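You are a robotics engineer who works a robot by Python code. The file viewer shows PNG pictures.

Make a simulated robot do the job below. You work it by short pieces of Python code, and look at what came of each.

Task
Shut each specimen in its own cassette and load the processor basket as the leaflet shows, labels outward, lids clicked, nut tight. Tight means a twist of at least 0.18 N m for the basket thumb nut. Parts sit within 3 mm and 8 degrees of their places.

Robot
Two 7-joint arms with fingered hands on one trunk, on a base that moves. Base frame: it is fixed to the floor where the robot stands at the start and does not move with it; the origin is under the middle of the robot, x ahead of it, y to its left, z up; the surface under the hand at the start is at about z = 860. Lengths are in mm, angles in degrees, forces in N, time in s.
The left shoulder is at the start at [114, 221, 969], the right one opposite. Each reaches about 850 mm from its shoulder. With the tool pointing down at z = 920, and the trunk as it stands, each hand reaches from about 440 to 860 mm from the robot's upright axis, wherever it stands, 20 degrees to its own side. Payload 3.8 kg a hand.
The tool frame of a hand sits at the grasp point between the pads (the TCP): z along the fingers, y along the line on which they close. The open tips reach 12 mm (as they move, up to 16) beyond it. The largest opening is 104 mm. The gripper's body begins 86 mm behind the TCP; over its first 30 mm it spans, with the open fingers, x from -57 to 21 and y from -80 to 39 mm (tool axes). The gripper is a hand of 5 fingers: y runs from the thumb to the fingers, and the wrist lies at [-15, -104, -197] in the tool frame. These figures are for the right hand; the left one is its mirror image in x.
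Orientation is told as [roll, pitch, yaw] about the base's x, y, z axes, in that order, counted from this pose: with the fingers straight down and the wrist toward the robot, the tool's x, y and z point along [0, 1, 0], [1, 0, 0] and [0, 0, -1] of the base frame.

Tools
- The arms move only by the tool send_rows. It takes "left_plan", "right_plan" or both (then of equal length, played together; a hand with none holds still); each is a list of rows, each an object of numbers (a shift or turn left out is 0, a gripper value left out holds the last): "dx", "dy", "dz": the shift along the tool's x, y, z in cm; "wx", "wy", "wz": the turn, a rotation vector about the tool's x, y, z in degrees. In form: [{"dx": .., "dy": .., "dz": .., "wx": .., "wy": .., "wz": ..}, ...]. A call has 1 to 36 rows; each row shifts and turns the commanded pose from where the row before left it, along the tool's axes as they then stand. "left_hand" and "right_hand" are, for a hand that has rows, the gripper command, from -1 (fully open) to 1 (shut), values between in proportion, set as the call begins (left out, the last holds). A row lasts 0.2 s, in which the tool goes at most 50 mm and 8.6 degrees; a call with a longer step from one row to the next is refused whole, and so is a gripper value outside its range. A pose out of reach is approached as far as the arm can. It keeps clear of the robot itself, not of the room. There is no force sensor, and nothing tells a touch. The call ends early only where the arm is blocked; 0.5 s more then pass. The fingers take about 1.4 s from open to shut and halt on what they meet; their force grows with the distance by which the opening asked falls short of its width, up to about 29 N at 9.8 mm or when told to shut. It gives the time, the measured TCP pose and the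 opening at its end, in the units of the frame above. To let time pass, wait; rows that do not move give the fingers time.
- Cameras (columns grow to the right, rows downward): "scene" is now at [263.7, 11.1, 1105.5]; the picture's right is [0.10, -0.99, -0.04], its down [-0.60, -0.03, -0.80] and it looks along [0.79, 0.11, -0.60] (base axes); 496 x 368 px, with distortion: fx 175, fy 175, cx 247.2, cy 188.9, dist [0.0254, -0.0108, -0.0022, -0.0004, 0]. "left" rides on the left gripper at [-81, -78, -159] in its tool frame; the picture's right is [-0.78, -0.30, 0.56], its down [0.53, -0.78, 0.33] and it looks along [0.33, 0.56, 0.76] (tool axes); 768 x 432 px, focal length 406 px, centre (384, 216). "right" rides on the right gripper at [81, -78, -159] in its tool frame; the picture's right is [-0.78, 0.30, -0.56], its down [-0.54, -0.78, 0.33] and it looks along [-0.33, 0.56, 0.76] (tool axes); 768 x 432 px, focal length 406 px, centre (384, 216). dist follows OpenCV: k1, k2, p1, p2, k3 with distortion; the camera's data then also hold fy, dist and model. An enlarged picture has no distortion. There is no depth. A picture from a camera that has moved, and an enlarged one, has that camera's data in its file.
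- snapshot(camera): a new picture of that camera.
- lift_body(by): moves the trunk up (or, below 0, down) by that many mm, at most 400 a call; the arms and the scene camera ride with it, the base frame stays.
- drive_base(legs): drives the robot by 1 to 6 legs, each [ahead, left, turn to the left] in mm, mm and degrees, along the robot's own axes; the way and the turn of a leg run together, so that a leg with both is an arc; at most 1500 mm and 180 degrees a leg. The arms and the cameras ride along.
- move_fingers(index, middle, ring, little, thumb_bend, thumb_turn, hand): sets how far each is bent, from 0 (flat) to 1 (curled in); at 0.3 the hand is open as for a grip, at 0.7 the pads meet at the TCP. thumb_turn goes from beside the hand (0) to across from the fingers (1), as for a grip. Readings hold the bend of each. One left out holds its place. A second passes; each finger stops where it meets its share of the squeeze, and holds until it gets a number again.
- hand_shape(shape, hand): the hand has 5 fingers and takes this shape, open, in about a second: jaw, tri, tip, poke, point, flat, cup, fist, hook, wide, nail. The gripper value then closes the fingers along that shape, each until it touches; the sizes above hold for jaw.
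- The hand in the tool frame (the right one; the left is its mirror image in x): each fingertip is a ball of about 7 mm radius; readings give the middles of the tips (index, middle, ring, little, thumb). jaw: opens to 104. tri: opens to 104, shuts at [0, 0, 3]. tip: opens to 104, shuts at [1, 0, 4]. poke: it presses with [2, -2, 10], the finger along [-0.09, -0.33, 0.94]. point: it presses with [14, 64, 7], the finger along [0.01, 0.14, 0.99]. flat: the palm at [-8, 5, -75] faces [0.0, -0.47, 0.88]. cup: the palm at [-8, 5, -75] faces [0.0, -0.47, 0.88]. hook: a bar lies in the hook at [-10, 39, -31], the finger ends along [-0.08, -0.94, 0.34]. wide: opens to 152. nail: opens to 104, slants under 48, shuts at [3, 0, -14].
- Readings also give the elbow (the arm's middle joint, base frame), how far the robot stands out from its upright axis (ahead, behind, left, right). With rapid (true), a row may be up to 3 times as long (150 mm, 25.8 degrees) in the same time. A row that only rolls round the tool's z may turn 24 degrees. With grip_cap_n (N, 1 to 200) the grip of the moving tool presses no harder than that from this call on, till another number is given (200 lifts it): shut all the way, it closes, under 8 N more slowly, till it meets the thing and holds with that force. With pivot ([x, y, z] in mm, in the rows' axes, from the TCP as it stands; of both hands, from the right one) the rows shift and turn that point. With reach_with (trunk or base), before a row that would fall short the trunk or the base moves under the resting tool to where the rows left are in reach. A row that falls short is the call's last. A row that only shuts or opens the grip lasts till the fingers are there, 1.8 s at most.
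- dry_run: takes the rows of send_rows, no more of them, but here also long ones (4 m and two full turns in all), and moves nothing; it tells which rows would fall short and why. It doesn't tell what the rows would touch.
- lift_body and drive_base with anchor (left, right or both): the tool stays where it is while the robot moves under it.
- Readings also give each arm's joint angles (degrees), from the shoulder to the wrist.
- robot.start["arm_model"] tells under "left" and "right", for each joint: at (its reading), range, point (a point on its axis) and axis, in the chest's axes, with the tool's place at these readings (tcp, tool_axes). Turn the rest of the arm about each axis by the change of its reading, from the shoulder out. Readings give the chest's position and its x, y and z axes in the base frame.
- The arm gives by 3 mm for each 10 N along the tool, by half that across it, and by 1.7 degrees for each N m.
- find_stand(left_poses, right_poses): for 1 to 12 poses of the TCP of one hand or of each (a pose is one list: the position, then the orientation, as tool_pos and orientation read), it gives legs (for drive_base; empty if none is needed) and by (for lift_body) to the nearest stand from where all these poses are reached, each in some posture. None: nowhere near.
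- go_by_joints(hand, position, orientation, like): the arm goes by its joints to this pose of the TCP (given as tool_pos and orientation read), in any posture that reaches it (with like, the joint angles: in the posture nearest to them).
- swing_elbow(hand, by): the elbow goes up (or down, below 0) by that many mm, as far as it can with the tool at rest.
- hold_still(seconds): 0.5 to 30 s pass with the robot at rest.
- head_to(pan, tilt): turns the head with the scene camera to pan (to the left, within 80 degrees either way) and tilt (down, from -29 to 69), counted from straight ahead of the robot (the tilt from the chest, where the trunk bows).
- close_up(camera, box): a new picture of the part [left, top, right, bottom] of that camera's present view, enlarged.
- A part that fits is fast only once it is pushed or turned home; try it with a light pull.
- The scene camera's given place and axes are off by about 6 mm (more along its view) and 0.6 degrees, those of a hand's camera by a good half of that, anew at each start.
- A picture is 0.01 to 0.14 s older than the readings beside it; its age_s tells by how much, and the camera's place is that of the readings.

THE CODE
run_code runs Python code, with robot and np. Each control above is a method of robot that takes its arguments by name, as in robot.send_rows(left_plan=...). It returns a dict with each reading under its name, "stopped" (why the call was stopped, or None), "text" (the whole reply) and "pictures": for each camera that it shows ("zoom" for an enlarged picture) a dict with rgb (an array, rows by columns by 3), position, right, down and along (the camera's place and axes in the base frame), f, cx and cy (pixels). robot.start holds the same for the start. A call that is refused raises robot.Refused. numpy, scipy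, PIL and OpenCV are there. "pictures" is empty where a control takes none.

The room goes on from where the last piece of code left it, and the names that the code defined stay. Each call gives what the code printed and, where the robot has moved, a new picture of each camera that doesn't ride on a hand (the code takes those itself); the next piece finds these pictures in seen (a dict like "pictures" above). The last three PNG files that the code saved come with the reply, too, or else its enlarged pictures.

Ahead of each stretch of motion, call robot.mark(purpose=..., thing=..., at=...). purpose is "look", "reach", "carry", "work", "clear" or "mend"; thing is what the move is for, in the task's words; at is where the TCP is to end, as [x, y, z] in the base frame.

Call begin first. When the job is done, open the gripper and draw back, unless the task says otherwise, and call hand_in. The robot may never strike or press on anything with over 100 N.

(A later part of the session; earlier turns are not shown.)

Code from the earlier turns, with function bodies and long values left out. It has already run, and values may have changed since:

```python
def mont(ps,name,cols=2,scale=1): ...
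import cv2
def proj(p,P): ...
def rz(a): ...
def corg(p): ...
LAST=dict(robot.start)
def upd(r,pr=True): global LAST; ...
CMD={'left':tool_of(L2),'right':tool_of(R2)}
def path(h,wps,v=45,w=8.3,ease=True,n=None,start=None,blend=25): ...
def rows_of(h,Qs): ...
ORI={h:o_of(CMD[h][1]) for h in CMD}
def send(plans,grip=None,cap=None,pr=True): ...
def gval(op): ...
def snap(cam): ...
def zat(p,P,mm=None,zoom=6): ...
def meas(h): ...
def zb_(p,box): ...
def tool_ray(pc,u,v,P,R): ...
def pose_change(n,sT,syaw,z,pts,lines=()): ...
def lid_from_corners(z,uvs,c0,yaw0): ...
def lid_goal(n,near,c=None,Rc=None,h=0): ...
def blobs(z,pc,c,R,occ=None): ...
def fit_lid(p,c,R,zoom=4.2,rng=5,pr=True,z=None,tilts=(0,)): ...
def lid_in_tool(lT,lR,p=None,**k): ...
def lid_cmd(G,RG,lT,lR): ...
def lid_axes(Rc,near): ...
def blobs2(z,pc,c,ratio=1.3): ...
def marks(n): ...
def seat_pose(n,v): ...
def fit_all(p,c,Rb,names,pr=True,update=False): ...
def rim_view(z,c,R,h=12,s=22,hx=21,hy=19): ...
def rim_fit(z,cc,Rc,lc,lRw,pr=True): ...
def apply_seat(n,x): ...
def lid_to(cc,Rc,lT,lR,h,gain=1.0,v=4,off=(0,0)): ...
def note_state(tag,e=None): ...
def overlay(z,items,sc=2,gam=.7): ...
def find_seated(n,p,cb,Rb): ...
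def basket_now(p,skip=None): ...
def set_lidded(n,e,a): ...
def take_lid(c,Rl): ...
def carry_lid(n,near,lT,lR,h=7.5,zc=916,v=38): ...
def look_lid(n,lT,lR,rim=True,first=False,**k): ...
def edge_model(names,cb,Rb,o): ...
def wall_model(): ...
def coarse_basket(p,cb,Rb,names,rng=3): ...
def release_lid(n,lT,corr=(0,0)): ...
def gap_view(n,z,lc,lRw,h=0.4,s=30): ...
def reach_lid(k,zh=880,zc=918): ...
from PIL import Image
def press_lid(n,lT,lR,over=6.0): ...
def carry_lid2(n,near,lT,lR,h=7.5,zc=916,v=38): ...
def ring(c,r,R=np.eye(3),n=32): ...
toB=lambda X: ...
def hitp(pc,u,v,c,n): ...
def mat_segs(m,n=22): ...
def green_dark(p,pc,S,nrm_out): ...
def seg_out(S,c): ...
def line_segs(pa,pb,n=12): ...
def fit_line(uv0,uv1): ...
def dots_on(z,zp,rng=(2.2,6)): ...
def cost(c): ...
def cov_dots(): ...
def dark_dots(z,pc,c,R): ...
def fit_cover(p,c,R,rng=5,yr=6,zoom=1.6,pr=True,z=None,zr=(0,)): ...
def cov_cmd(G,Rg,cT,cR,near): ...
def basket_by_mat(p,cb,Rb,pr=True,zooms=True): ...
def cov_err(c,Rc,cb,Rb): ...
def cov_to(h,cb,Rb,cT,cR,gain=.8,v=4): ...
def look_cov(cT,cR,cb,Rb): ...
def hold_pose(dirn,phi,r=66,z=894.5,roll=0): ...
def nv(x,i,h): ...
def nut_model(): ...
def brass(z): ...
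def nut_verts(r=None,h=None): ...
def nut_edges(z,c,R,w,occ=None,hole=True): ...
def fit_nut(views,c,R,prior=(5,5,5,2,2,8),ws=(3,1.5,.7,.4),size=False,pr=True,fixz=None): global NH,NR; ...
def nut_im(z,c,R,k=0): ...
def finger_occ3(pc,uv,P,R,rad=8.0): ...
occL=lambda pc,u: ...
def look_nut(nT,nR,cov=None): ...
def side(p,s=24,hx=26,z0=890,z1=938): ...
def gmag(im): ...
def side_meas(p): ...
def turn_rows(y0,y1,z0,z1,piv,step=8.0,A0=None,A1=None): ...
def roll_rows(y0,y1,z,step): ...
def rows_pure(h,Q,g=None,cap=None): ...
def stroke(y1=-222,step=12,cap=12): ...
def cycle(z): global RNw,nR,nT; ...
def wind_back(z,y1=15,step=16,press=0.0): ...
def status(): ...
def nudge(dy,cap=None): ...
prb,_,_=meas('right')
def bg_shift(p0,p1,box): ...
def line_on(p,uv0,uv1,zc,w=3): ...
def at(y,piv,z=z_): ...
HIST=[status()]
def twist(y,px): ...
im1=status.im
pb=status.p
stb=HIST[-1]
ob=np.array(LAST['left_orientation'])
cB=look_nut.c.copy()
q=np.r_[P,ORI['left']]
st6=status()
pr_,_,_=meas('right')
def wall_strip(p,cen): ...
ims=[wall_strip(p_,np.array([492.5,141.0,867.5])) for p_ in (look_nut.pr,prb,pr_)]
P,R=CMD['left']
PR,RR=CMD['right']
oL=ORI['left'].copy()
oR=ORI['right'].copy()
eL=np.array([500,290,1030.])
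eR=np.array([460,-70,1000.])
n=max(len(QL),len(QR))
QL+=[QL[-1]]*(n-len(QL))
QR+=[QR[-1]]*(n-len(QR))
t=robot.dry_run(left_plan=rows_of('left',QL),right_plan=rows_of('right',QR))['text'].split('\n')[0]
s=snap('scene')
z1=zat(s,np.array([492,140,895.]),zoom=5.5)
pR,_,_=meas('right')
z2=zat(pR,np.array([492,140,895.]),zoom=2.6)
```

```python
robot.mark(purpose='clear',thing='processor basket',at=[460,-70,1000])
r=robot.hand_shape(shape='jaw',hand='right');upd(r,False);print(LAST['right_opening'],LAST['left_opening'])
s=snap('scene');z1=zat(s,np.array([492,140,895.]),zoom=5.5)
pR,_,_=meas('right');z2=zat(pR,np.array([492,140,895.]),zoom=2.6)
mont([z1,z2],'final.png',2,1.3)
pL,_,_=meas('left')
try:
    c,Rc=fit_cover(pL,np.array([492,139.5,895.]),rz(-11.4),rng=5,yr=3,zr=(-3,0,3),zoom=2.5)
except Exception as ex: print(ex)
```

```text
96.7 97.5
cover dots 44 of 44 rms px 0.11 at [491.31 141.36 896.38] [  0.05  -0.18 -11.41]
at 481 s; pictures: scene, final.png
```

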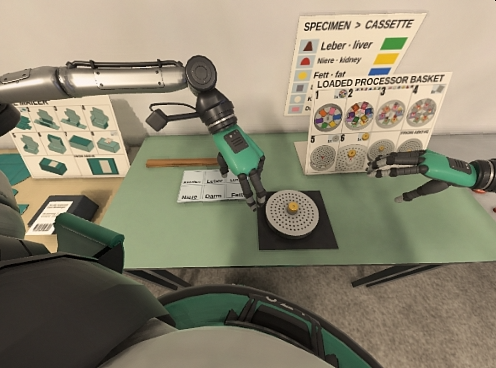

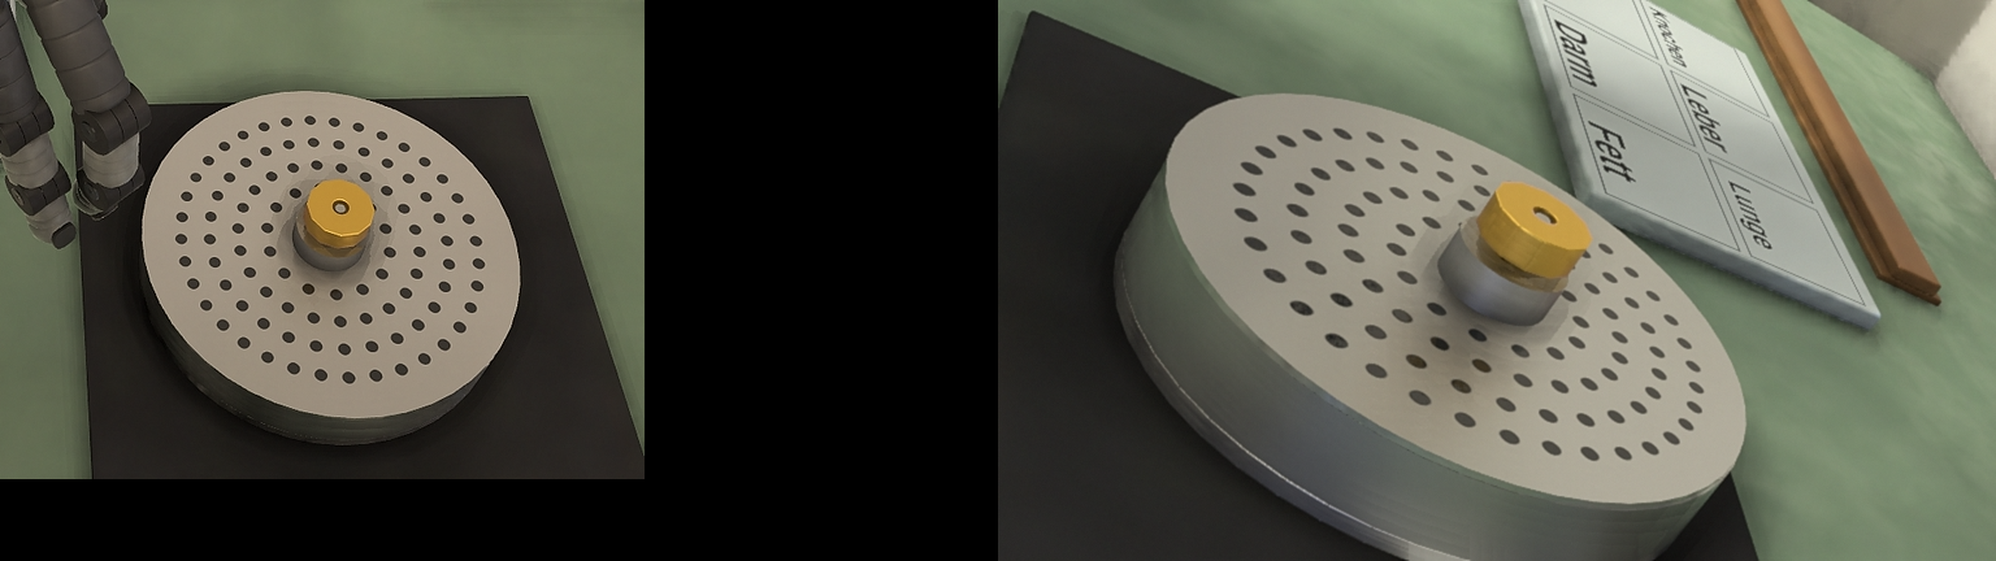

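Request:
hand_in()

```text
Handed in.
```

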